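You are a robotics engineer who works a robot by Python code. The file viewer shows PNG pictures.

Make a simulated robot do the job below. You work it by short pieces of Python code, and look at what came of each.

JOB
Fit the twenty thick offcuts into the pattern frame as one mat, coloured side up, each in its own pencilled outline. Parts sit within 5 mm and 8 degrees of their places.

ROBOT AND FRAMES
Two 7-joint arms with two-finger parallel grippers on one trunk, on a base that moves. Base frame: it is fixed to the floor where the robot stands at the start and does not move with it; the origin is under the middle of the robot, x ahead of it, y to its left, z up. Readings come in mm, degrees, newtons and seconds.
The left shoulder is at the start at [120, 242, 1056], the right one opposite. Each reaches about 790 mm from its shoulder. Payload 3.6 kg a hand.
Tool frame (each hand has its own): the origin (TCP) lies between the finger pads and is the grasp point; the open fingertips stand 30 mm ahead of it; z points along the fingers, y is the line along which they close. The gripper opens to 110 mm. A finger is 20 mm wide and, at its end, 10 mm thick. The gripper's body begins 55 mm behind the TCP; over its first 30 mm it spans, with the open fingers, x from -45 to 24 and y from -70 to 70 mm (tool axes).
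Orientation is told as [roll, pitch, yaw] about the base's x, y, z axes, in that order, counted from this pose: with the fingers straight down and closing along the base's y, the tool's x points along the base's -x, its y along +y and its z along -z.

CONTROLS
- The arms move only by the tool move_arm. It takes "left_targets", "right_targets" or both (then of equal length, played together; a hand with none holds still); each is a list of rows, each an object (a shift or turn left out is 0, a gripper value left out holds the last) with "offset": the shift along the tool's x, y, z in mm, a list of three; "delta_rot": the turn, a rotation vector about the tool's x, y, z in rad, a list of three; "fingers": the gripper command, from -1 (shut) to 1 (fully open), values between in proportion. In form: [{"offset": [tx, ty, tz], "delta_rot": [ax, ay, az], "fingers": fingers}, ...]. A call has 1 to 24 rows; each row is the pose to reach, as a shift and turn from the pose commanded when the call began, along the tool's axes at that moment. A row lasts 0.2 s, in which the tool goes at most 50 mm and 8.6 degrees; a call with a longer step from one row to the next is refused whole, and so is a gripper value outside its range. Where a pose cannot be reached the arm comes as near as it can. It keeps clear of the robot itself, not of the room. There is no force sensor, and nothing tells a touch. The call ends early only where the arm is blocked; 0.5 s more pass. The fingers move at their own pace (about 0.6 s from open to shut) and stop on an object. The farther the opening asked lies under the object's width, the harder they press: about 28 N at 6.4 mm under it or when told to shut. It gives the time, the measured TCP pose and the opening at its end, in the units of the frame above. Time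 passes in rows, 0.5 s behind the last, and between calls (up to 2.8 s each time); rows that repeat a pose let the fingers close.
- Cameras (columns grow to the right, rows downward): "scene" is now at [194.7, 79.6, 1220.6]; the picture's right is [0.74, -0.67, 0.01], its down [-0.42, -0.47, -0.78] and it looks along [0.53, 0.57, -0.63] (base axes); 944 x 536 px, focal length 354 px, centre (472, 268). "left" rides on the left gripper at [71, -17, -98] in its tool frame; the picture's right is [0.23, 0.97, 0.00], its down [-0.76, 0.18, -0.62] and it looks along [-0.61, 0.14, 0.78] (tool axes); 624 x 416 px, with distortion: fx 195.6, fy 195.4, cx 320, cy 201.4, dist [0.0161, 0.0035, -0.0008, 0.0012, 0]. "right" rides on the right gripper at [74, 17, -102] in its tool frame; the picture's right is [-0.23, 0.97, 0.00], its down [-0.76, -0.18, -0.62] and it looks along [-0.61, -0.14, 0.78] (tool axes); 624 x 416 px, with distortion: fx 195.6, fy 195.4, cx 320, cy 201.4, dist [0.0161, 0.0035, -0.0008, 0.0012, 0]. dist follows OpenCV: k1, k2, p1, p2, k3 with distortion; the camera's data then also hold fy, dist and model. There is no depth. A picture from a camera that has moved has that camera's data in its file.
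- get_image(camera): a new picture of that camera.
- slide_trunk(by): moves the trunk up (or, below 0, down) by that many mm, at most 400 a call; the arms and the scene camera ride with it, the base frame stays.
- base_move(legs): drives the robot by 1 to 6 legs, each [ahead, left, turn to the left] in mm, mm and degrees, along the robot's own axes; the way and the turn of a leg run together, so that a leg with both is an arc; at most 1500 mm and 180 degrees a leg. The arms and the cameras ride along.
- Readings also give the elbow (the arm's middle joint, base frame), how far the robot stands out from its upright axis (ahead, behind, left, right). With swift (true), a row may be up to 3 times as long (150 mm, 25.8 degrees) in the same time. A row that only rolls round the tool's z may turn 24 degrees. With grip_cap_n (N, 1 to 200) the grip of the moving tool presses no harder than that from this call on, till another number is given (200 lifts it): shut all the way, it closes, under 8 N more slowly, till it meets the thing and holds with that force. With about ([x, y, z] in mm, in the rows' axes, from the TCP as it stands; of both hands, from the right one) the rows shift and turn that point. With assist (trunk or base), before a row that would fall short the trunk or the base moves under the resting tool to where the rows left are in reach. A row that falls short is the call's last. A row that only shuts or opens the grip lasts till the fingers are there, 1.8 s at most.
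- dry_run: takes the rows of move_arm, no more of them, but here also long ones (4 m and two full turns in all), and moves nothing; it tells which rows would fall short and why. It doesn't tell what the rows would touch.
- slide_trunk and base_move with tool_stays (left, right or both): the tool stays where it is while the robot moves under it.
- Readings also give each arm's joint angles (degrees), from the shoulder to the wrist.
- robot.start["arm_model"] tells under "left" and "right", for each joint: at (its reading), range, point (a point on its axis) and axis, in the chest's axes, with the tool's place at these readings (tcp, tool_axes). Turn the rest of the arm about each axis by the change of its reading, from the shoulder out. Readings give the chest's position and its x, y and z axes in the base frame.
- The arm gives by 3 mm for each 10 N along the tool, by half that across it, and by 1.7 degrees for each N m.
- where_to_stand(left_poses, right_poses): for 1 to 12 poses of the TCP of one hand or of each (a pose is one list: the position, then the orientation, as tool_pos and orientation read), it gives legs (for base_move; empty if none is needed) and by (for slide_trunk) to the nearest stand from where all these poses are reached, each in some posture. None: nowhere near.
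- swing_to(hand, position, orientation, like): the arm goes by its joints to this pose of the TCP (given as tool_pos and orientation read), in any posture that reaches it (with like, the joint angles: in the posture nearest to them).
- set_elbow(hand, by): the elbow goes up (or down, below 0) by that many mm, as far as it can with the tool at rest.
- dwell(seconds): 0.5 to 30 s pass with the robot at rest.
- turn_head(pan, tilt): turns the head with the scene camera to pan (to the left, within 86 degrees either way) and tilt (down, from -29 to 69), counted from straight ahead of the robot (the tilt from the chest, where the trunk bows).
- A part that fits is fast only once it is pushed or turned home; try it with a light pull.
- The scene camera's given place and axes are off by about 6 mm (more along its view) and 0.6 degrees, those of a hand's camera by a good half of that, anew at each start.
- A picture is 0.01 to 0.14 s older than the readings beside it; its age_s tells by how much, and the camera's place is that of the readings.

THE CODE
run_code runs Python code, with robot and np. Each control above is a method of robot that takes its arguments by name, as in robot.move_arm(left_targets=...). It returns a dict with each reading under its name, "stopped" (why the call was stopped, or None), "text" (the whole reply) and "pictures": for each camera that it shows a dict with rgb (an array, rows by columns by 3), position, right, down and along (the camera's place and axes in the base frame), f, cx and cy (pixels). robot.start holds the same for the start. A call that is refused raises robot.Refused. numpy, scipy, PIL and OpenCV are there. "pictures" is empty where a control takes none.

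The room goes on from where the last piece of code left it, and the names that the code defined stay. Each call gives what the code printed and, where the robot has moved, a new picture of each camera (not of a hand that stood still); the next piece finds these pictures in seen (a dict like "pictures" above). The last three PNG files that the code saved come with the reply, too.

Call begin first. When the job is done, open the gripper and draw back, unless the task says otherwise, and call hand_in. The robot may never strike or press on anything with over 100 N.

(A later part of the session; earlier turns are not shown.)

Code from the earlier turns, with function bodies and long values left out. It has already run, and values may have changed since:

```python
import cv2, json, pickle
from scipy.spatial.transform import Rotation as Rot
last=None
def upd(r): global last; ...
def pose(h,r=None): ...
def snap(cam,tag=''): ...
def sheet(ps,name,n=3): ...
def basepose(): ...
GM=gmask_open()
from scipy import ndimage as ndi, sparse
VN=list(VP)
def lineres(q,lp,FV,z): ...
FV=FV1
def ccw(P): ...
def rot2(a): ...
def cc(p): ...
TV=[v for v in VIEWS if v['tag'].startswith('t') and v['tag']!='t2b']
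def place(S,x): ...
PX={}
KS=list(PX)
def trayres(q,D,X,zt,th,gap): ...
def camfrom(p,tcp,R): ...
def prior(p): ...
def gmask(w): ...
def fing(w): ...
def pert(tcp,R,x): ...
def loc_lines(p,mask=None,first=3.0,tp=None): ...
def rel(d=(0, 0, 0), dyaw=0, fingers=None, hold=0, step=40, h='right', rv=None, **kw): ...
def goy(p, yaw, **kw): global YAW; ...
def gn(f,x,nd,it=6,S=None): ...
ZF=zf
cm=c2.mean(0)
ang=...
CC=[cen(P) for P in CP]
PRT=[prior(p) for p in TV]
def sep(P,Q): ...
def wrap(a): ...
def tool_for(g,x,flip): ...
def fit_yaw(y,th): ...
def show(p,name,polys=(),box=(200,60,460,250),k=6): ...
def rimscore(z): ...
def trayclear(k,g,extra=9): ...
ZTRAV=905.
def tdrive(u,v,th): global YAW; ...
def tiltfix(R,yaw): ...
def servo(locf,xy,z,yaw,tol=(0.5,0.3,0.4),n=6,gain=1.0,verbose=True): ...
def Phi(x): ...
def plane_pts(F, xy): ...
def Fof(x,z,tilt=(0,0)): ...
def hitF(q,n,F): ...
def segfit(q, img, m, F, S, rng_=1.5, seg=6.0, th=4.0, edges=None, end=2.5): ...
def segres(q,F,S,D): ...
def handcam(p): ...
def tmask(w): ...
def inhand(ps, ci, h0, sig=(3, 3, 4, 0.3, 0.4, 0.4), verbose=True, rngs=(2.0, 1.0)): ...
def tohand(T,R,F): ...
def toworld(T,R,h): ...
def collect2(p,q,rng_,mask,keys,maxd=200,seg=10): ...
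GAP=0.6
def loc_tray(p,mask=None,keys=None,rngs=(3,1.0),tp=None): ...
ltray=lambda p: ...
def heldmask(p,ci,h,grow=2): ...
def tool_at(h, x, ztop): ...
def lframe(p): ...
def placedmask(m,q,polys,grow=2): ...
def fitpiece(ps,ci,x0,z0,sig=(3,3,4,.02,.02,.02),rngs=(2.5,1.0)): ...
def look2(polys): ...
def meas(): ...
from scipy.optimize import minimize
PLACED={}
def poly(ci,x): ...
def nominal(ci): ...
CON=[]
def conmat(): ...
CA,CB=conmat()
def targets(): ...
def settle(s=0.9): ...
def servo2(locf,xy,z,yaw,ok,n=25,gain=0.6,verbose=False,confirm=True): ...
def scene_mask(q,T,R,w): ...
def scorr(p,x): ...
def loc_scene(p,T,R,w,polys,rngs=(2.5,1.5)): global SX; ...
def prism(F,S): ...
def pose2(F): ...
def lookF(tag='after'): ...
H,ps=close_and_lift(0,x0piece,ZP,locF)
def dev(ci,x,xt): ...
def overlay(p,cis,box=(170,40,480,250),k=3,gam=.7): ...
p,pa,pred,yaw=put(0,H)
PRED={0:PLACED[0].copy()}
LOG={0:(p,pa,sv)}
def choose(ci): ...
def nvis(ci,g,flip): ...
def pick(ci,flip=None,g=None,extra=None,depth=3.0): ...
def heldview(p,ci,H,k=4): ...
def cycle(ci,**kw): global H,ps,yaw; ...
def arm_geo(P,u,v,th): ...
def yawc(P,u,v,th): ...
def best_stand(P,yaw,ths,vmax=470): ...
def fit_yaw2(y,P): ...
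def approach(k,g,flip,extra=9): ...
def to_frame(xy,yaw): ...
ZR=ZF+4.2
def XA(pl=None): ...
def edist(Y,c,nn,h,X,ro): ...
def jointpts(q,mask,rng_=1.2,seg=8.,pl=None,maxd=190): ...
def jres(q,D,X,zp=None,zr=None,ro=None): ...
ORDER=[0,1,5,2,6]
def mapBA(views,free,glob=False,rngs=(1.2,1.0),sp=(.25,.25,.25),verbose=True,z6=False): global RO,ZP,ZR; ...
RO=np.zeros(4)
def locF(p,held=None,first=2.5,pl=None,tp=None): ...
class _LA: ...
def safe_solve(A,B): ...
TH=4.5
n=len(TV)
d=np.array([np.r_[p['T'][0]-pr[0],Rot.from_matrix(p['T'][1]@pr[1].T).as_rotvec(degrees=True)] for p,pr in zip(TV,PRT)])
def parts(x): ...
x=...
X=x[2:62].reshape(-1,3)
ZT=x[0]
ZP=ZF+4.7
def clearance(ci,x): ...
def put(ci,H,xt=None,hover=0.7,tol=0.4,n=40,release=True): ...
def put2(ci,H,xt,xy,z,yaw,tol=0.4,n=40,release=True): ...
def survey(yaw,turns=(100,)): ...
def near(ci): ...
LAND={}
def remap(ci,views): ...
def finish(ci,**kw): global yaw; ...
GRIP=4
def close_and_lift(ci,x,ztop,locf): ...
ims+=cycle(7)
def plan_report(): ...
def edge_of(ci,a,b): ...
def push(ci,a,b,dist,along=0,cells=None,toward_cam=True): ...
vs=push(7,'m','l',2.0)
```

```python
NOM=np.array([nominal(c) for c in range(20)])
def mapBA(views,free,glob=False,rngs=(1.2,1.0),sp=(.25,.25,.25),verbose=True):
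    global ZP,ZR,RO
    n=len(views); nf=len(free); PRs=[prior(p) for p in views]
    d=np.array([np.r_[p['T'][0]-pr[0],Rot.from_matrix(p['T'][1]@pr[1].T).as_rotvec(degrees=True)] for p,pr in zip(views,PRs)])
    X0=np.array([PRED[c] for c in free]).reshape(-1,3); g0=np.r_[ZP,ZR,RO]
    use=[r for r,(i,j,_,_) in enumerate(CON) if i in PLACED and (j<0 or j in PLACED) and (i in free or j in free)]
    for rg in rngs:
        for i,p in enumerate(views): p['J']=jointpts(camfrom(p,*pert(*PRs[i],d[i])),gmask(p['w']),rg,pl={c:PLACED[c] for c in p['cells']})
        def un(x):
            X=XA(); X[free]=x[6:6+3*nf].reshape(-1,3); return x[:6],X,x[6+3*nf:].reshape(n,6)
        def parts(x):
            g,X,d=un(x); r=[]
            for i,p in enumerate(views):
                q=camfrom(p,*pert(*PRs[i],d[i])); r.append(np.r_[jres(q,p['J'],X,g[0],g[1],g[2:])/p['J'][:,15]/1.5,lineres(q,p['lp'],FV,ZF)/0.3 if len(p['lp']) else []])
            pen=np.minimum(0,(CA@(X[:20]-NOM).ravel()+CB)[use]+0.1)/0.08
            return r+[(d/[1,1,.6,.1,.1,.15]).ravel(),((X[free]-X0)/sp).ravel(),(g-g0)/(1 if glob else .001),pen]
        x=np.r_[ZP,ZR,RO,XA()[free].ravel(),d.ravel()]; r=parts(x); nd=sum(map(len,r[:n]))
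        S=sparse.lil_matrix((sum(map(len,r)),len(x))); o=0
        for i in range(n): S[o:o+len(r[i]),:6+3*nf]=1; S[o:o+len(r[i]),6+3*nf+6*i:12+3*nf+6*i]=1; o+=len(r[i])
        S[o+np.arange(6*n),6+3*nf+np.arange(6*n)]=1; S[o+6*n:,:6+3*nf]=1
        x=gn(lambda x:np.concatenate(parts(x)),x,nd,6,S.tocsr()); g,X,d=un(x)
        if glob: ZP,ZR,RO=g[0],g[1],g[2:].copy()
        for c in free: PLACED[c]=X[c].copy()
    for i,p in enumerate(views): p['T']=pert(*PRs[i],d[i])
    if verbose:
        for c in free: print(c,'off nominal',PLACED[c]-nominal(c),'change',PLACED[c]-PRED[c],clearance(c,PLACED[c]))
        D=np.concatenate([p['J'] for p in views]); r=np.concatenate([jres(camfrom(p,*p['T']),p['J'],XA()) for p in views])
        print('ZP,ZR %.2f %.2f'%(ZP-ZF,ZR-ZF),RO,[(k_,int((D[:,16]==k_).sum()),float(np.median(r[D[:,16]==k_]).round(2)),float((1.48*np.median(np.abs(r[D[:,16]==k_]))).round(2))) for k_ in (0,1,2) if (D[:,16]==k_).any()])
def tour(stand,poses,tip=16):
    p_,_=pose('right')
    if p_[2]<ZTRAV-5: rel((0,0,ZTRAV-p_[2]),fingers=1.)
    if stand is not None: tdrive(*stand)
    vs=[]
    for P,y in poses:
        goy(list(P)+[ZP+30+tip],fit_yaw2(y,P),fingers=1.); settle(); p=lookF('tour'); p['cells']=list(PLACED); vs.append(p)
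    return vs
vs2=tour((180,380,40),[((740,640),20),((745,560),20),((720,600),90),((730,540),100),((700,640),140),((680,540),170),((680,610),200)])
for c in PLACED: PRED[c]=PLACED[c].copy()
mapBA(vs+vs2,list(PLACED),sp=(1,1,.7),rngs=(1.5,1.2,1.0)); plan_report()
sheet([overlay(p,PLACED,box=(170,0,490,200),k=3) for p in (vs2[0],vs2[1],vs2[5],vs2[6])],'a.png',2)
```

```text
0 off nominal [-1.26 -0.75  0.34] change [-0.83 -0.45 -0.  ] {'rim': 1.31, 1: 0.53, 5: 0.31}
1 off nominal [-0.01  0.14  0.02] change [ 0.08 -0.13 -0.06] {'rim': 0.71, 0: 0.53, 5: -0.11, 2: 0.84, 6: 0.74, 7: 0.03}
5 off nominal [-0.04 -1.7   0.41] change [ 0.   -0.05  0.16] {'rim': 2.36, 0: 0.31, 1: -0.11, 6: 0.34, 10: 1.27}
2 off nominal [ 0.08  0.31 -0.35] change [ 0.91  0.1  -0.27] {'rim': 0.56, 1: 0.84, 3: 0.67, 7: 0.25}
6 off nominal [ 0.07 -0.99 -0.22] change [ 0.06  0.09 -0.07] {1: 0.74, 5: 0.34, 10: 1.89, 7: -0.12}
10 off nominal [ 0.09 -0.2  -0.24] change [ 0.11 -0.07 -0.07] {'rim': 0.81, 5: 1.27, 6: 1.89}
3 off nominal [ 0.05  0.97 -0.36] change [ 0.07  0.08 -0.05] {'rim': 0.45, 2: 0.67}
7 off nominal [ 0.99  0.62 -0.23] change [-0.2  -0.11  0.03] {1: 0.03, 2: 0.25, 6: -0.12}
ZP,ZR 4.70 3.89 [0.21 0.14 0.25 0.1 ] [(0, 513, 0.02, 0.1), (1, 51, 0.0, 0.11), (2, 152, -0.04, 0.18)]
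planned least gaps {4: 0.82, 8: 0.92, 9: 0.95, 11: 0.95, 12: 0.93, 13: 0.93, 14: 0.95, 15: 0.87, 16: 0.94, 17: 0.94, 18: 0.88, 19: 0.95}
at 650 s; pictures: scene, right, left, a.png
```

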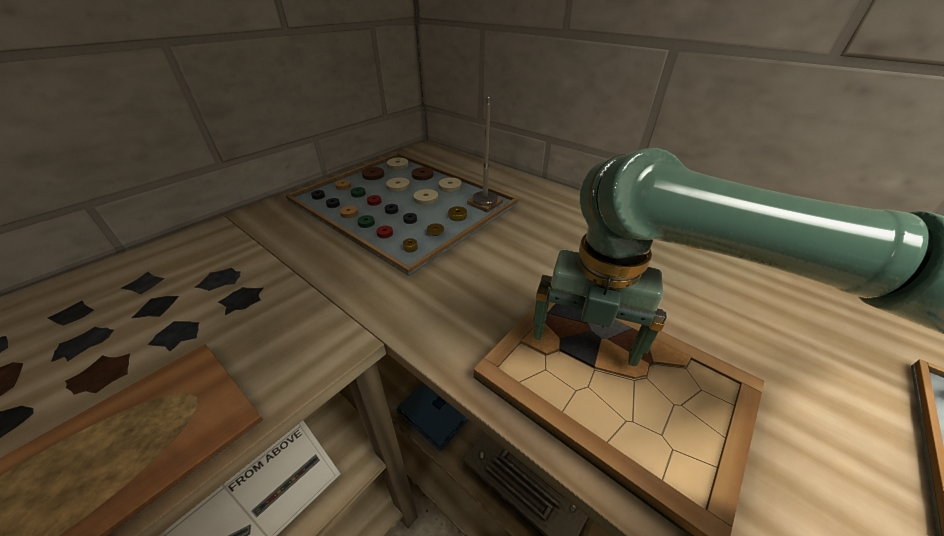

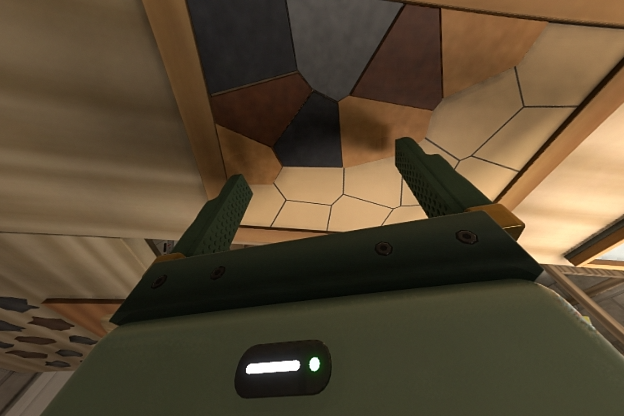

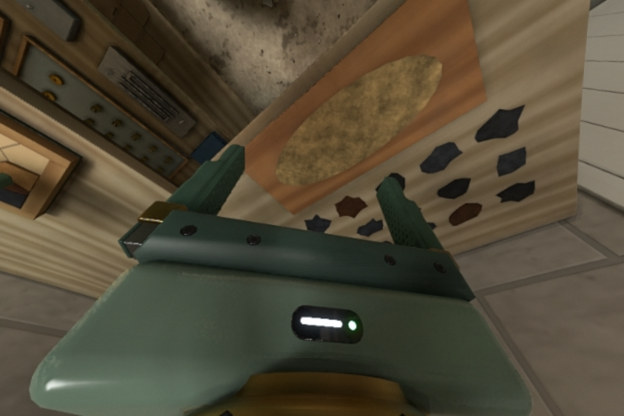

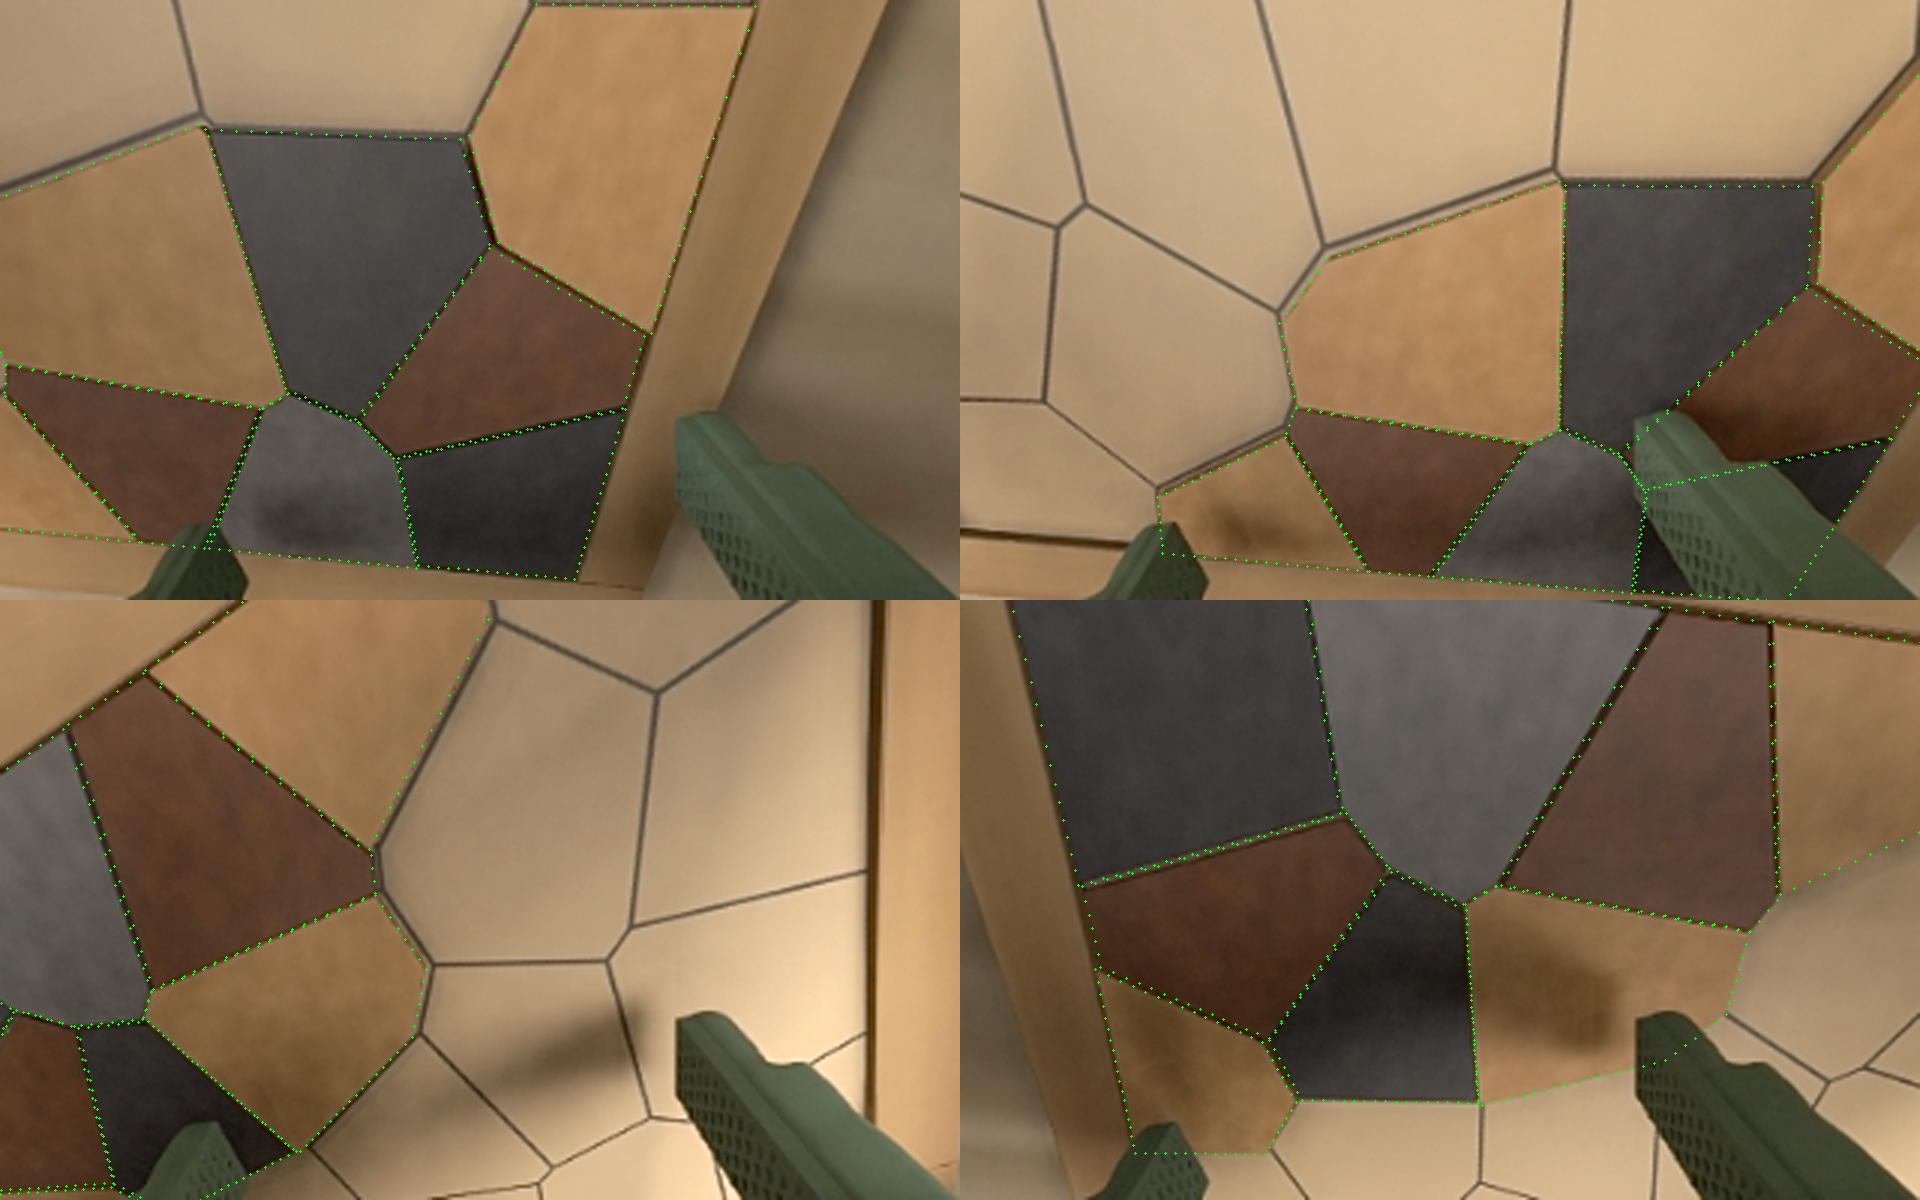

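```python
PLACED[0]=nominal(0)+[-.74,-.39,.36]; PLACED[5]=nominal(5)+[-.91,-1.27,.26]; PLACED[6]=nominal(6)+[.05,-.7,-.1]
for c in PLACED: PRED[c]=PLACED[c].copy()
mapBA(vs+vs2,list(PLACED),sp=np.array([(.04,.04,.04) if c in(0,5) else (.2,.2,.2) for c in PLACED]),rngs=(1.0,))
ims=cycle(11); sheet(ims,'a.png',3); ims+=cycle(15); sheet(ims,'a.png',3)
```

```text
0 off nominal [-0.74 -0.39  0.36] change [ 0. -0.  0.] {'rim': 0.95, 1: 0.77, 5: 1.57}
1 off nominal [0.   0.12 0.01] change [ 0.01 -0.02 -0.  ] {'rim': 0.7, 0: 0.77, 5: 0.87, 2: 0.79, 6: 0.85, 7: 0.04}
5 off nominal [-0.9  -1.27  0.27] change [0.01 0.   0.01] {'rim': 1.94, 0: 1.57, 1: 0.87, 6: 0.1, 10: 0.33}
2 off nominal [ 0.11  0.32 -0.37] change [ 0.03  0.02 -0.02] {'rim': 0.52, 1: 0.79, 3: 0.66, 7: 0.27}
6 off nominal [ 0.06 -0.75 -0.14] change [ 0.01 -0.05 -0.04] {1: 0.85, 5: 0.1, 10: 1.64, 7: 0.09}
10 off nominal [ 0.13 -0.2  -0.25] change [ 0.04 -0.   -0.01] {'rim': 0.8, 5: 0.33, 6: 1.64}
3 off nominal [ 0.04  0.97 -0.36] change [-0.  0. -0.] {'rim': 0.46, 2: 0.66}
7 off nominal [ 0.99  0.62 -0.22] change [-0.    0.    0.01] {1: 0.04, 2: 0.27, 6: 0.09}
ZP,ZR 4.70 3.89 [0.21 0.14 0.25 0.1 ] [(0, 506, 0.02, 0.09), (1, 51, 0.03, 0.12), (2, 152, -0.04, 0.18)]
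pick 11 A0 vert w 62.4 t 5 extra 9.0 clear [18.5  6.2] vis [ 84. 111.] place yaw 10
stand [220. 220.  30. 494. -14.  44.]
[103.3, 53.6, -86.4, 79.2, 123.6, -110.3, -43.7]
ready True 3 [ -0.33  -1.69  -9.61 -26.94   0.28   0.06] 60
width 61.8 61.7 closed [ -0.08  -1.82  -9.53 -27.09   0.19   0.02]
inhand [ -0.35  -1.99  -9.87 -27.06   0.19  -0.02] n 38 [(0, 2, 0.02, 0.1), (1, 14, 0.01, 0.12), (2, 4, 0.01, 0.18), (5, 14, -0.0, 0.16), (6, 4, -0.01, 0.11)]
least planned gap 0.82
stand [160. 340.  40. 452.  19. 134.]
[130.0, 23.6, -115.1, 93.7, 137.3, -88.5, 118.5]
loc (array([-0.07,  0.41, -0.7 ,  0.09,  0.05,  0.13]), 218, 17, 0.39, 0.17)
inhand [ -0.31  -2.14  -9.82 -27.06   0.19  -0.02] n 19 [(0, 1, -0.14, 0.35), (1, 7, 0.0, 0.11), (2, 2, 0.04, 0.1), (5, 7, -0.06, 0.24), (6, 2, 0.2, 0.13)]
target [ 0.21 -0.08 -0.11] {6: 0.97, 10: 1.02, 7: 1.3}
lined up True 6 err [-0.18  0.03  0.09] z -0.12 {6: 1.1, 10: 1.06, 7: 1.45} (array([-0.17, -0.81,  0.32,  0.04,  0.05,  0.08]), 218, 16, 0.51, 0.18)
hand moved [-0.45 -0.25 -0.58]
  5 off nominal [-0.7  -1.28  0.26] change [ 0.2  -0.01 -0.01] 
  6 off nominal [-0.01 -0.79 -0.14] change [-0.07 -0.05  0.  ] 
  10 off nominal [ 0.13 -0.27 -0.25] change [-0.   -0.07  0.  ] 
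  7 off nominal [ 1.05  0.56 -0.23] change [ 0.06 -0.05 -0.02] 
  11 off nominal [-0.03 -0.13 -0.17] change [-0.06 -0.08 -0.15] {6: 1.14, 10: 1.11, 7: 1.53}
  fit of the new piece per view [(15, 0.04), (13, 0.08), (14, 0.1)]
landing error in hand axes [-0.08 -0.07 -0.15] hand moved [-0.49 -0.19]
pick 15 A2 vert w 56.7 t -8 extra 9.0 clear [39.5 25.6] vis [10. 13.] place yaw 96
stand [220. 100.  30. 492. -19.  87.]
[93.4, 57.5, -71.1, 79.3, 122.0, -119.0, -82.8]
ready True 4 [  3.66  -1.85 -96.1  -26.96  -0.07   0.21] 19
numpy/_core/fromnumeric.py:3860: RuntimeWarning: Mean of empty slice.
  return _methods._mean(a, axis=axis, dtype=dtype,
numpy/_core/_methods.py:144: RuntimeWarning: invalid value encountered in scalar divide
  ret = ret.dtype.type(ret / rcount)
width 56.1 56.1 closed [  3.66  -1.85 -96.1  -26.96  -0.07   0.21]
inhand [  3.58  -1.15 -96.44 -26.94  -0.08   0.22] n 36 [(0, 2, 0.07, 0.09), (1, 11, 0.01, 0.11), (2, 5, 0.03, 0.23), (3, 2, 0.04, 0.08), (4, 16, -0.02, 0.09)]
least planned gap 0.81
stand [160. 300.  50. 465.  16.  52.]
[116.5, 27.6, -97.5, 91.2, 132.0, -105.3, 49.5]
loc (array([ 0.07, -0.86, -0.19,  0.  , -0.01, -0.07]), 35, 64, 0.29, 0.23)
inhand [  3.61  -1.13 -96.49 -26.93  -0.08   0.21] n 19 [(0, 1, 0.23, 0.14), (1, 6, 0.02, 0.09), (2, 3, 0.17, 0.12), (3, 1, 0.05, 0.23), (4, 8, 0.07, 0.12)]
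target [ 0.31 -0.27 -0.04] {'rim': 0.9, 10: 0.97, 11: 0.89}
lined up True 3 err [-0.22  0.25 -0.13] z 0.22 {'rim': 0.64, 10: 1.2, 11: 1.24} (array([ 0.54, -0.74,  0.26,  0.02, -0.04, -0.04]), 19, 61, 0.25, 0.19)
hand moved [ 0.42 -0.92  0.49]
  10 off nominal [ 0.22 -0.36 -0.2 ] change [ 0.09 -0.08  0.05] 
  11 off nominal [-0.1  -0.11 -0.19] change [-0.08  0.03 -0.02] 
  15 off nominal [ 0.82 -0.61  0.21] change [ 0.73 -0.6   0.38] {'rim': 1.23, 10: 0.5, 11: 0.24}
  fit of the new piece per view [(19, 0.06), (15, 0.04), (19, 0.04)]
landing error in hand axes [-0.67 -0.66  0.38] hand moved [-1.01 -0.35]
at 746 s; pictures: scene, right, left, a.png
```

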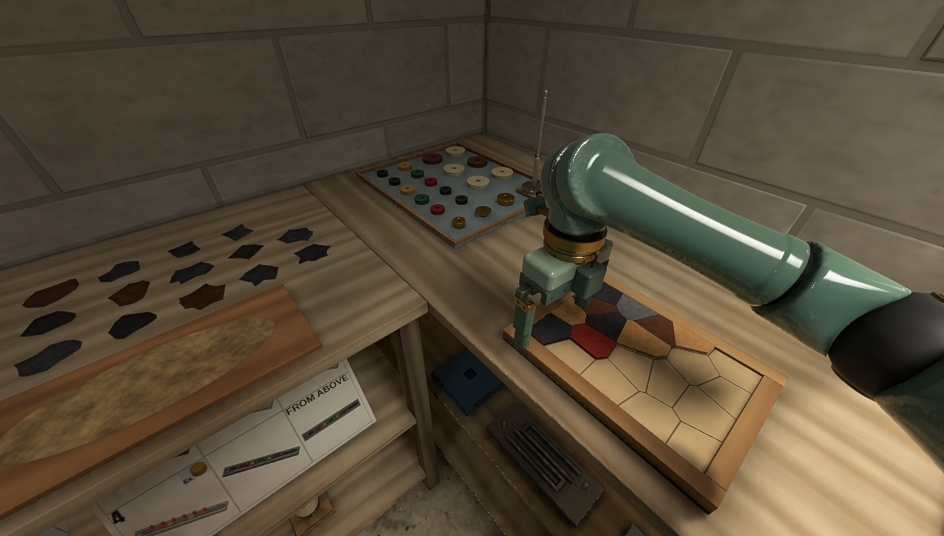

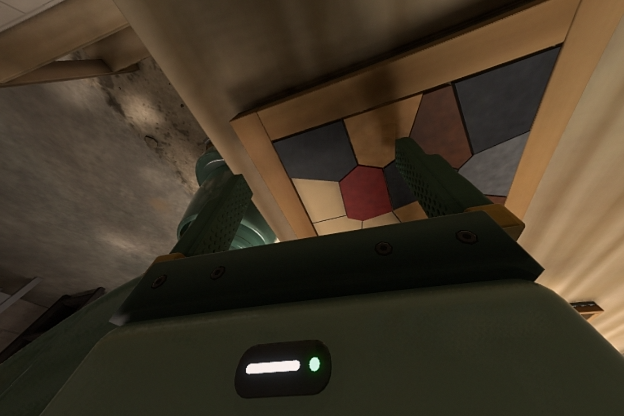

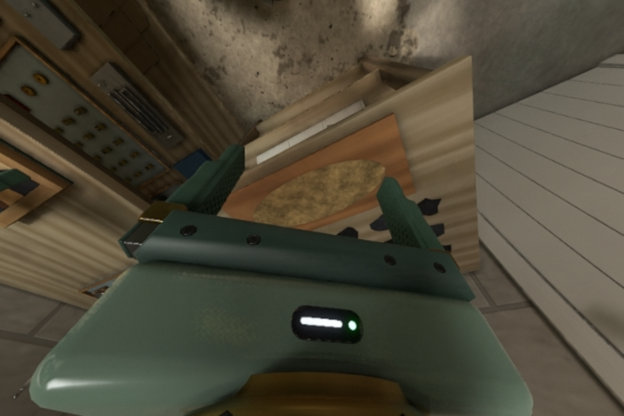

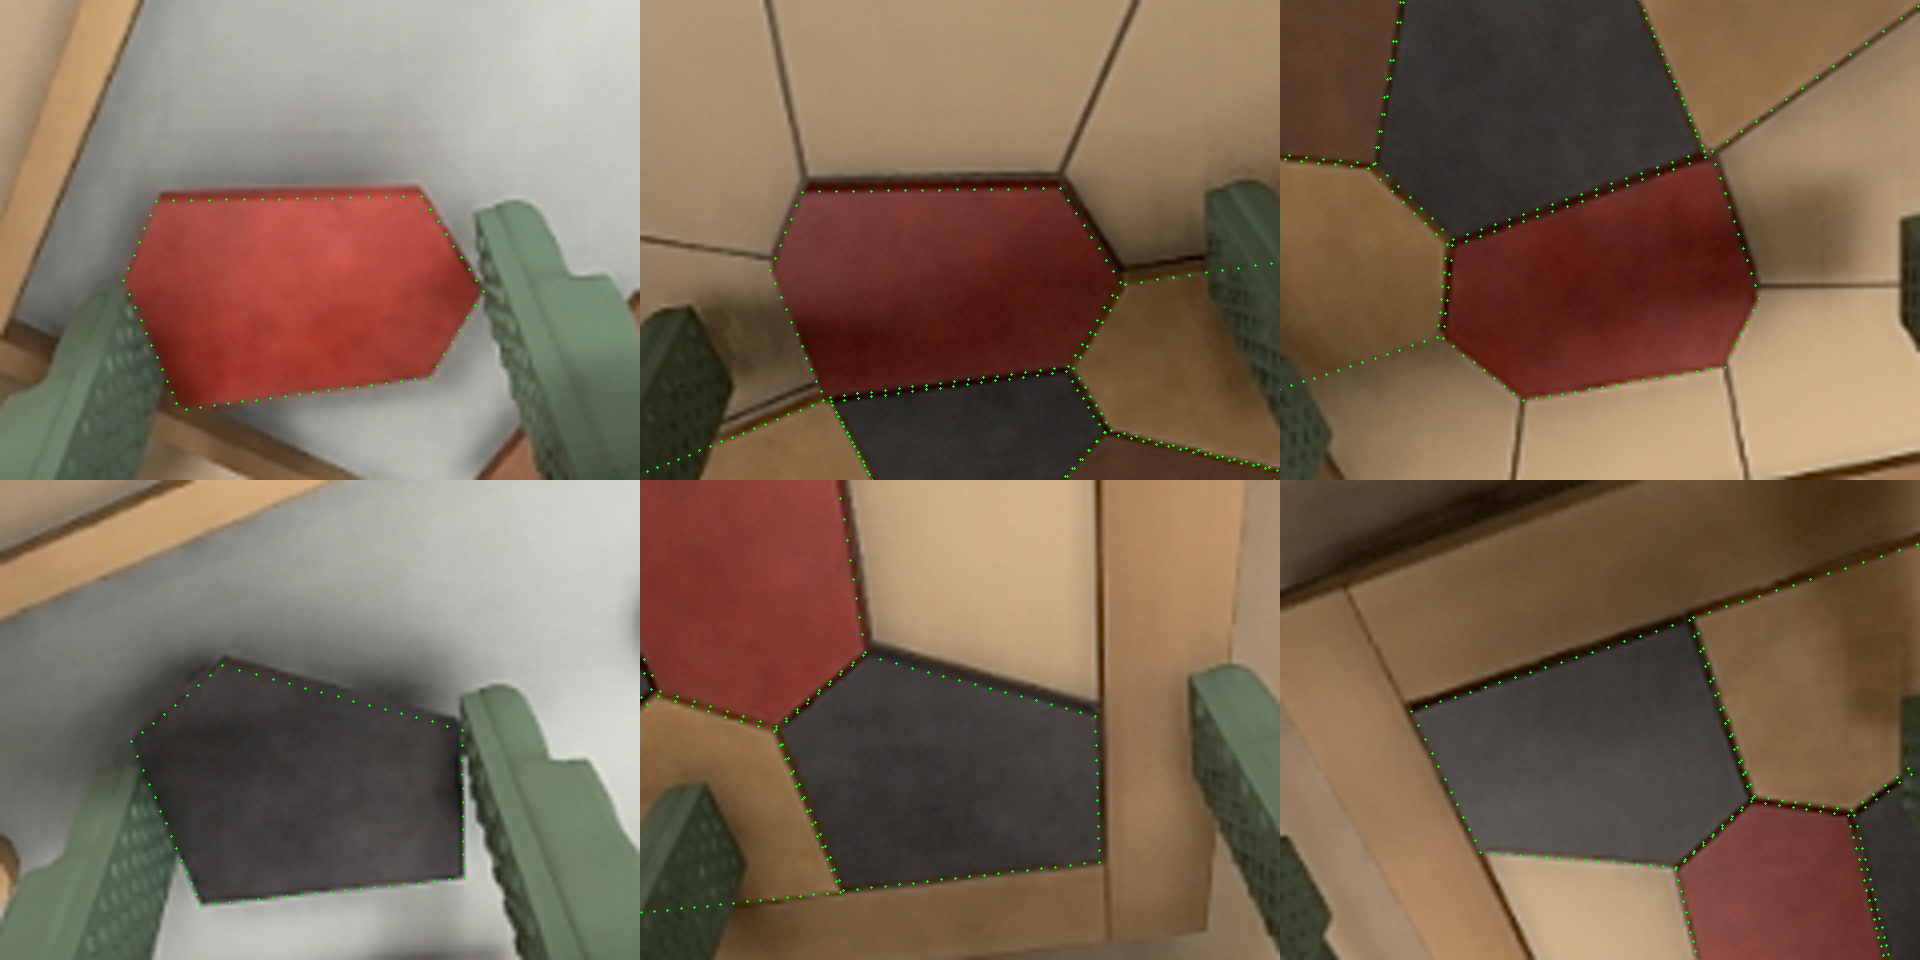

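```python
to_frame([690,520],60); goy([690,520,ZP+30+10],60,fingers=fing(50),hold=3)
def meas():
    p=snap('right','x'); T,R=loc_lines(p,placedmask(gmask(p['w']),camfrom(p,*prior(p)),[poly(c,x) for c,x in PLACED.items()],3))[0]; return T
rng=np.random.default_rng(1)
for t in range(6):
    rel(rng.normal(size=3)*.7); settle(); m=[meas()]; settle(.6); m.append(meas())
    rel((0,0,0)); settle(.5); m.append(meas())
    upd(robot.move_arm(right_targets=[dict(offset=[0,0,0])]*8)); m.append(meas())
    for w in (80,50,80,50):
        upd(robot.move_arm(right_targets=[dict(fingers=fing(w))])); settle(.5); m.append(meas())
    print(*np.diff(m,axis=0))
```

```text
stand [160. 260.  40. 462.  14.  77.]
[125.0, 28.8, -109.6, 90.4, 135.7, -96.0, 66.5]
[-0.23  0.25  0.14] [ 0.01  0.01 -0.03] [0.   0.   0.01] [-0.39 -0.26  0.44] [ 0.08 -0.05 -0.22] [ 0.7  -0.21  0.19] [-0.42  0.37 -0.21]
[-0.01  0.02  0.01] [ 0. -0.  0.] [ 0. -0. -0.] [-0.18  0.18 -0.09] [-0.06  0.12  0.16] [0.15 0.21 0.11] [ 0.24  0.1  -0.73]
[-0.05  0.   -0.  ] [ 0.02 -0.03 -0.02] [-0.01  0.01  0.  ] [-0.18  0.17 -0.17] [-0.43 -0.6   0.16] [0.32 0.4  0.46] [-0.02  0.15 -0.86]
[ 0.02 -0.01  0.01] [ 0.01 -0.    0.  ] [-0.    0.   -0.01] [ 0.21 -1.04  0.45] [ 0.    0.76 -0.13] [-0.21 -0.03  0.04] [-0.01 -0.14  0.06]
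[-0.03  0.02  0.01] [ 0.   -0.   -0.01] [-0.01 -0.    0.  ] [0.31 0.39 0.44] [-0.51 -0.01 -0.33] [-0.31 -0.04  0.61] [ 0.69 -0.91 -0.33]
[ 0.01 -0.02 -0.02] [ 0.03 -0.01  0.01] [-0.02  0.01 -0.  ] [-0.18  0.13 -0.17] [ 0.42 -0.13  0.37] [-0.13  0.15 -0.12] [-0.14 -0.36 -0.29]
at 832 s; pictures: scene, right, left
```

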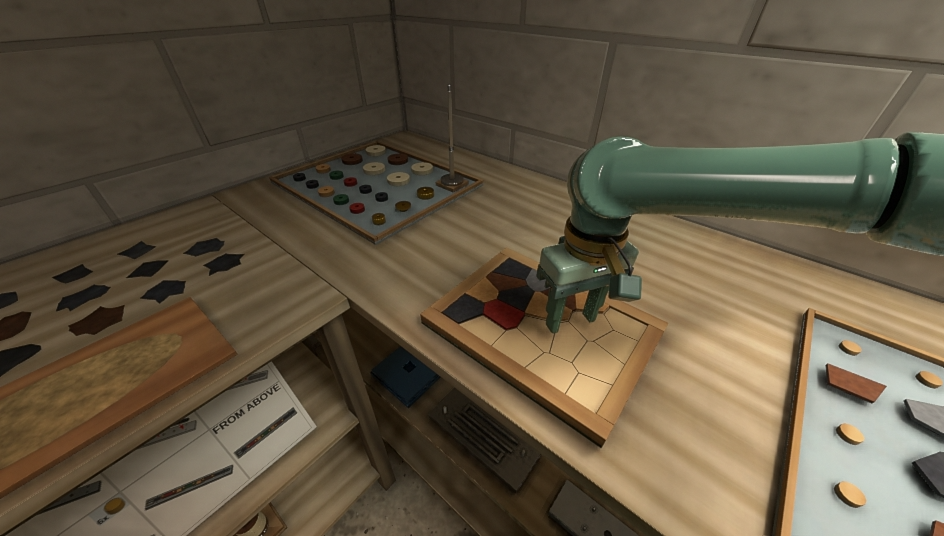

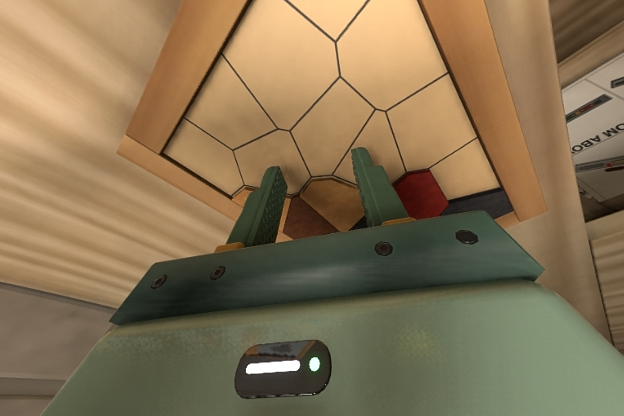

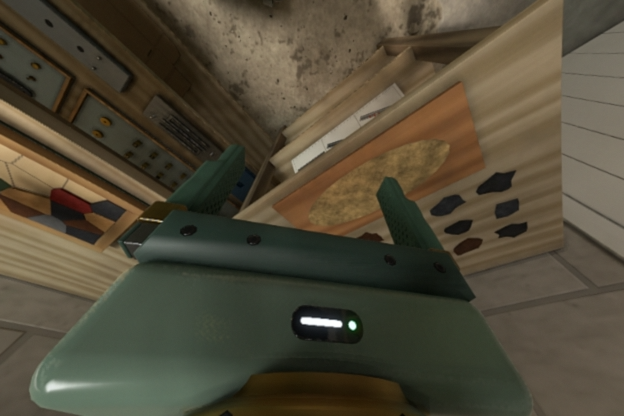

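```python
def besttarget(ci,cap=1.1):
    # as much room as possible against what already lies there (up to cap), otherwise near the planned place
    tg,mc=targets(); x0=np.zeros(60)
    for c,x in PLACED.items(): x0[3*c:3*c+3]=x-nominal(c)
    use=[r for r,(i,j,_,_) in enumerate(CON) if (i==ci and (j<0 or j in PLACED)) or (j==ci and i in PLACED)]
    A=CA[use][:,3*ci:3*ci+3]; b=(CB+CA@x0)[use]; y0=tg[ci]-nominal(ci)
    y=minimize(lambda y:(np.maximum(0,cap+.15-(A@y+b))**3).sum()*8+0.25*((y-y0)**2).sum(),y0).x
    return nominal(ci)+y
def cycle(ci,cap=1.1,**kw):
    global H,ps
    H,ps=pick(ci,**kw); return finish(ci,xt=besttarget(ci,cap))
ims=cycle(4); sheet(ims,'a.png',3); ims+=cycle(8); sheet(ims,'a.png',3); plan_report()
```

```text
pick 4 B2 vert w 59.0 t -1 extra 9.0 clear [ 4.1 83.2] vis [45. 53.] place yaw 0
stand [220. 100.  20. 450.  -3. 112.]
[125.9, 44.6, -120.0, 93.2, 129.1, -88.1, 98.2]
ready True 2 [ -0.1   -2.7   -0.22 -27.29   0.07  -0.27] 95
width 58.2 58.2 closed [  0.53  -2.52  -0.55 -27.3   -0.12  -0.07]
inhand [  0.27  -2.28  -0.43 -27.15  -0.14  -0.22] n 36 [(0, 8, 0.02, 0.09), (1, 10, 0.08, 0.09), (3, 18, 0.05, 0.08)]
stand [220. 220.  40. 453.  12. 137.]
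[131.9, 28.6, -119.7, 93.3, 137.6, -87.1, 120.8]
loc (array([ 0.23, -0.34,  0.3 , -0.  ,  0.04, -0.02]), 71, 53, 0.36, 0.12)
inhand [  0.25  -2.32  -0.49 -27.14  -0.14  -0.23] n 18 [(0, 4, 0.04, 0.14), (1, 5, 0.1, 0.1), (3, 9, 0.06, 0.09)]
target [-0.59  0.6  -0.  ] {'rim': 1.11, 3: 1.51}
lined up True 1 err [-0.37  0.06 -0.11] z 0.38 {'rim': 1.13, 3: 1.51} (array([-0.02,  0.03,  0.17,  0.01,  0.05, -0.06]), 70, 50, 0.35, 0.1)
hand moved [-0.42 -0.34 -0.62]
  3 off nominal [-0.05  0.95 -0.37] change [-0.09 -0.02 -0.01] 
  4 off nominal [-1.89  0.63 -0.32] change [-0.92 -0.03 -0.21] {'rim': 1.05, 3: 1.64}
  fit of the new piece per view [(19, 0.11), (12, 0.23), (17, 0.06)]
landing error in hand axes [-0.93 -0.02 -0.21] hand moved [-0.42 -0.35]
pick 8 C1 vert w 56.8 t -6 extra 9.0 clear [18.  91.5] vis [87. 56.] place yaw 68
stand [160. 100.  20. 456.   8. 120.]
[90.5, 36.0, -69.1, 92.9, 123.3, -127.7, -112.4]
ready True 3 [ -1.42   3.15 -67.91 -27.22  -0.09   0.19] 38
width 56.5 56.5 closed [ -1.42   3.15 -67.91 -27.22  -0.09   0.19]
inhand [ -1.42   3.91 -67.64 -27.09  -0.16   0.15] n 35 [(0, 4, 0.02, 0.09), (1, 2, 0.11, 0.08), (3, 12, 0.05, 0.1), (4, 5, -0.01, 0.09), (5, 12, 0.03, 0.08)]
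stand [160. 340.  30. 457.  14.  60.]
[122.5, 29.8, -106.8, 91.8, 133.5, -97.7, 51.3]
loc (array([-0.17,  1.17, -0.74,  0.04,  0.13, -0.04]), 152, 40, 0.59, 0.17)
inhand [ -1.37   3.9  -67.56 -27.08  -0.16   0.14] n 18 [(0, 2, 0.02, 0.11), (1, 1, 0.24, 0.09), (3, 6, 0.02, 0.09), (4, 3, -0.0, 0.21), (5, 6, 0.12, 0.22)]
target [-2.25 -0.   -0.26] {2: 2.36, 3: 3.55, 7: 1.11, 4: 1.08}
lined up True 7 err [-0.41 -0.16 -0.04] z 0.02 {2: 2.65, 3: 3.99, 7: 1.18, 4: 1.29} (array([ 0.53,  0.06, -1.37,  0.01,  0.07,  0.06]), 147, 39, 0.48, 0.14)
hand moved [0.37 0.36 0.46]
  2 off nominal [ 0.09  0.28 -0.38] change [-0.02 -0.04 -0.  ] 
  3 off nominal [-0.05  0.89 -0.4 ] change [-0.   -0.06 -0.03] 
  7 off nominal [ 1.07  0.68 -0.27] change [ 0.02  0.12 -0.04] 
  4 off nominal [-1.83  0.64 -0.33] change [ 0.06  0.01 -0.01] 
  8 off nominal [-2.52 -0.34 -0.5 ] change [ 0.14 -0.18 -0.2 ] {2: 2.71, 3: 3.93, 7: 1.48, 4: 1.06}
  fit of the new piece per view [(13, 0.13), (13, 0.13), (17, 0.02)]
landing error in hand axes [-0.11 -0.2  -0.2 ] hand moved [ 0.46 -0.23]
planned least gaps {9: 0.48, 12: 0.48, 13: 0.27, 14: 0.14, 16: 0.79, 17: 0.85, 18: 0.29, 19: 0.23}
at 922 s; pictures: scene, right, left, a.png
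```

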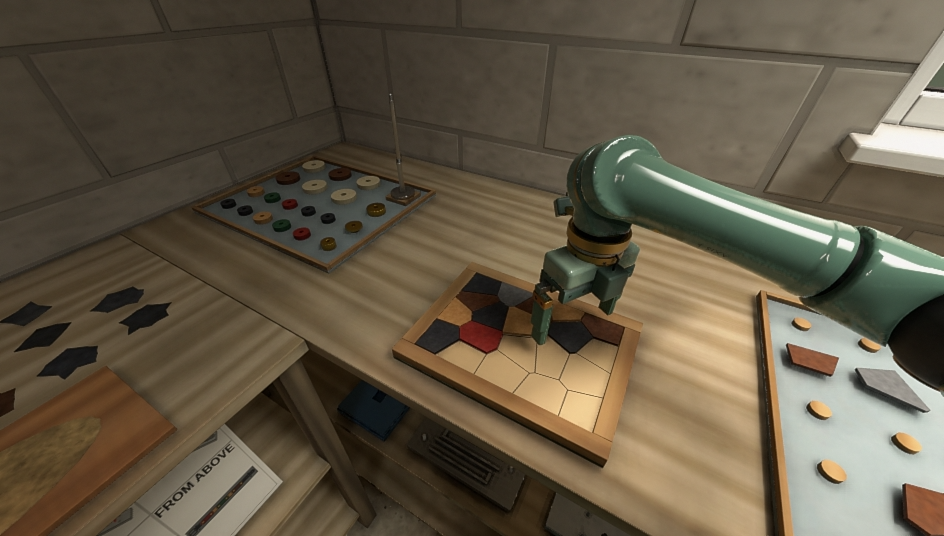

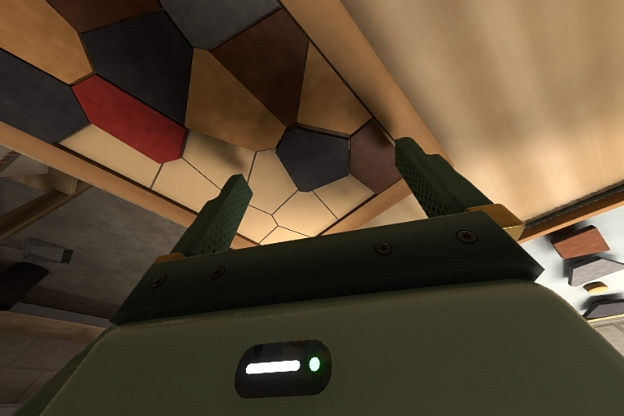

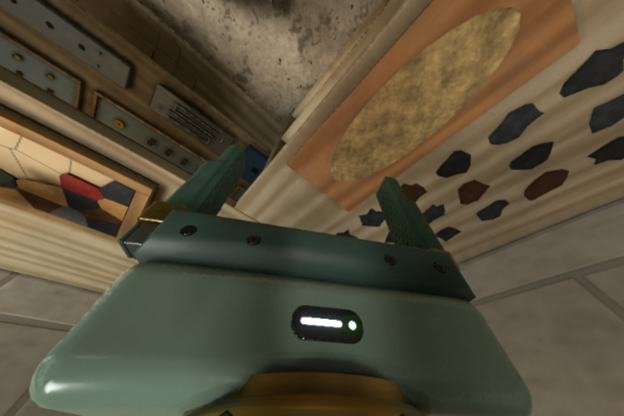

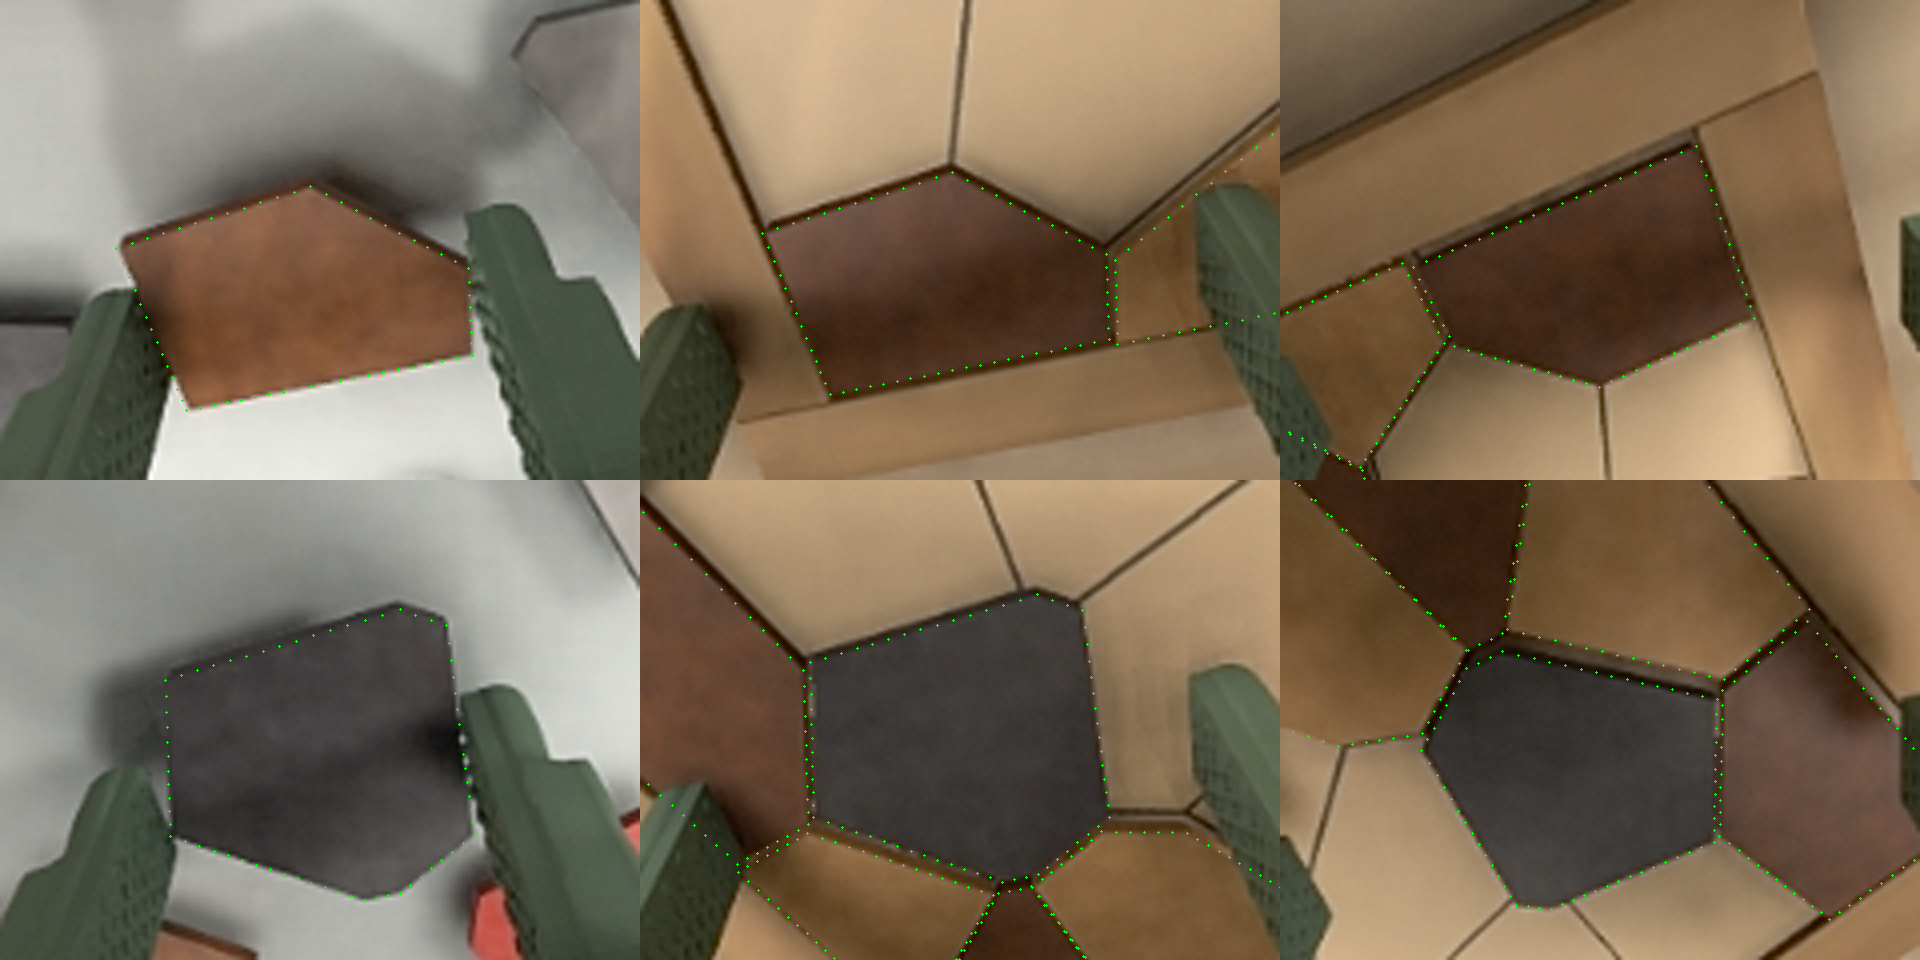

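```python
def push(ci,a,b,dist,along=0,toward_cam=True,turns=(90,)):
    M_,nn=edge_of(ci,a,b); M_=M_+along*np.array([-nn[1],nn[0]]); yaw=np.degrees(np.arctan2(nn[1],nn[0]))+(0 if toward_cam else 180)
    xy=M_+nn*13; blk=place(np.array([[-11,-11],[11,-11],[11,11],[-11,11.]]),np.r_[xy,yaw])
    sw=ccw(cv2.convexHull(np.r_[blk,blk-nn*(3+dist)].astype(np.float32))[:,0].astype(float))
    cl={c:round(float(sep(sw,poly(c,x))),1) for c,x in PLACED.items() if c!=ci and sep(sw,poly(c,x))<8}; zz=np.abs((sw-cm)@rot2(ang)); rim=min(90-zz[:,0].max(),125-zz[:,1].max()); print('push',ci,a,b,'room for the tips',cl,round(rim,1))
    if min(list(cl.values())+[rim])<1.2: raise RuntimeError('no room')
    yaw=to_frame(xy,yaw); goy(np.r_[xy,ZP+30+6],yaw,fingers=-1,hold=4,grip_cap_n=10)
    servo2(locF,xy,ZP+30+3,yaw,lambda e,rv,T,R,i:np.hypot(*e[:2])<0.8 and abs(e[2])<1,n=6,confirm=False)
    p,T,R,ok,n=servo2(locF,xy,ZF+30+1.8,yaw,lambda e,rv,T,R,i:np.hypot(*e[:2])<1.0 and abs(e[2])<0.6,n=8,confirm=False)
    if not ok: raise RuntimeError('tips not down')
    free=near(ci); x0=PLACED[ci].copy(); start={c:PLACED[c].copy() for c in free}; cmd=0; pen0=10-(T[:2]-M_)@nn; pen=pen0; log=[]
    for i in range(16):
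        step=float(np.clip(dist-pen-1.0,0.5,1.3)); cmd+=step
        rel(np.r_[-nn*step,np.clip(ZF+30+1.8-T[2],-.4,.4)*.5]); settle(); p=lookF('push'); p['cells']=list(PLACED); T,R=p['T']; pen=10-(T[:2]-M_)@nn
        PRED[ci]=x0-np.r_[nn*max(0,pen),0]; PLACED[ci]=PRED[ci].copy()
        for c in free:
            if c!=ci: PRED[c]=start[c]
        mapBA([p],free,sp=np.array([(.4,.4,.6) if c==ci else (.12,.12,.12) for c in free]),rngs=(1.3,1.0),verbose=False); T,R=p['T']
        moved=-(PLACED[ci]-x0)[:2]@nn; pen=10-(T[:2]-M_)@nn; log.append((round(float(pen),1),round(float(moved),1)))
        if pen>dist-0.35 or pen0+cmd>dist+1.2: break
    print('  tips in, piece moved',log)
    rel(np.r_[nn*2.5,0]); rel((0,0,14)); T,_=pose('right'); rel((0,0,0),fingers=1.,hold=3); settle(); vs=[lookF('push')]
    c_=yawc(T,*basepose())
    for t in turns:
        y=yaw+t if yaw<c_ else yaw-t; goy(np.r_[CC[ci],T[2]],y); settle(); vs.append(lookF('push'))
    for p in vs: p['cells']=list(PLACED)
    for c in PLACED: PRED[c]=PLACED[c].copy()
    mapBA(vs,free,sp=np.array([(.5,.5,.6) if c==ci else (.15,.15,.15) for c in free]),rngs=(1.3,1.0),verbose=False)
    for c in free: print(' ',c,'off nominal',PLACED[c]-nominal(c),'change',PLACED[c]-start[c],clearance(c,PLACED[c]) if c==ci else '')
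    return vs
v1=push(4,'h','R1',2.0); v2=push(8,'k','j',2.6); v3=push(8,'h','i',2.0); plan_report()
sheet([overlay(p,PLACED,box=(170,0,490,200),k=3) for p in (v1[1],v2[0],v3[0],v3[1])],'a.png',2)
```

```text
push 4 h R1 room for the tips {8: 6.7} 5.9
stand [160. 300.  30. 449.  13.  56.]
[108.7, 32.7, -87.0, 93.4, 131.1, -115.7, -55.7]
  tips in, piece moved [(-1.8, 0.2), (-1.1, 0.2), (0.1, 0.3), (0.5, 0.6), (1.6, 1.6), (1.8, 1.7)]
  3 off nominal [-0.19  0.82 -0.43] change [-0.14 -0.07 -0.03] 
  4 off nominal [0.14 1.9  0.28] change [1.97 1.26 0.61] {'rim': 0.42, 3: -0.09, 8: 1.45}
  8 off nominal [-2.48 -0.36 -0.49] change [ 0.04 -0.02  0.01] 
push 8 k j room for the tips {} 63.5
stand [160. 260.  40. 454.  14.  19.]
[111.2, 32.1, -90.4, 93.3, 131.0, -112.3, -19.2]
  tips in, piece moved [(-1.4, 0.1), (-0.4, 0.1), (0.7, 0.7), (1.7, 1.7), (2.4, 1.9)]
  2 off nominal [ 0.07  0.24 -0.39] change [-0.02 -0.04 -0.01] 
  3 off nominal [-0.17  0.9  -0.39] change [0.03 0.07 0.03] 
  7 off nominal [ 1.02  0.79 -0.27] change [-0.05  0.11  0.  ] 
  4 off nominal [0.62 1.58 0.17] change [ 0.48 -0.32 -0.11] 
  8 off nominal [-0.04 -1.19  0.13] change [ 2.43 -0.83  0.62] {2: 2.58, 3: 2.0, 7: 2.86, 4: -0.15}
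push 8 h i room for the tips {} 15.8
stand [160. 220.  40. 462.  11. 118.]
[95.8, 30.9, -67.9, 89.1, 131.4, -135.6, -105.1]
  tips in, piece moved [(-2.3, -0.0), (-0.9, -0.0), (0.4, 0.4), (0.9, 0.8), (2.3, 2.4)]
  2 off nominal [ 0.06  0.22 -0.39] change [-0.01 -0.02 -0.  ] 
  3 off nominal [-0.14  0.88 -0.33] change [ 0.03 -0.01  0.07] 
  7 off nominal [ 0.99  0.77 -0.25] change [-0.02 -0.02  0.02] 
  4 off nominal [0.64 1.59 0.13] change [ 0.02  0.01 -0.04] 
  8 off nominal [ 0.43  0.58 -0.08] change [ 0.47  1.77 -0.22] {2: 0.74, 3: 0.79, 7: 1.24, 4: 0.61}
planned least gaps {9: 1.13, 12: 0.97, 13: 0.97, 14: 1.0, 16: 0.79, 17: 0.9, 18: 0.9, 19: 0.91}
at 1013 s; pictures: scene, right, left, a.png
```

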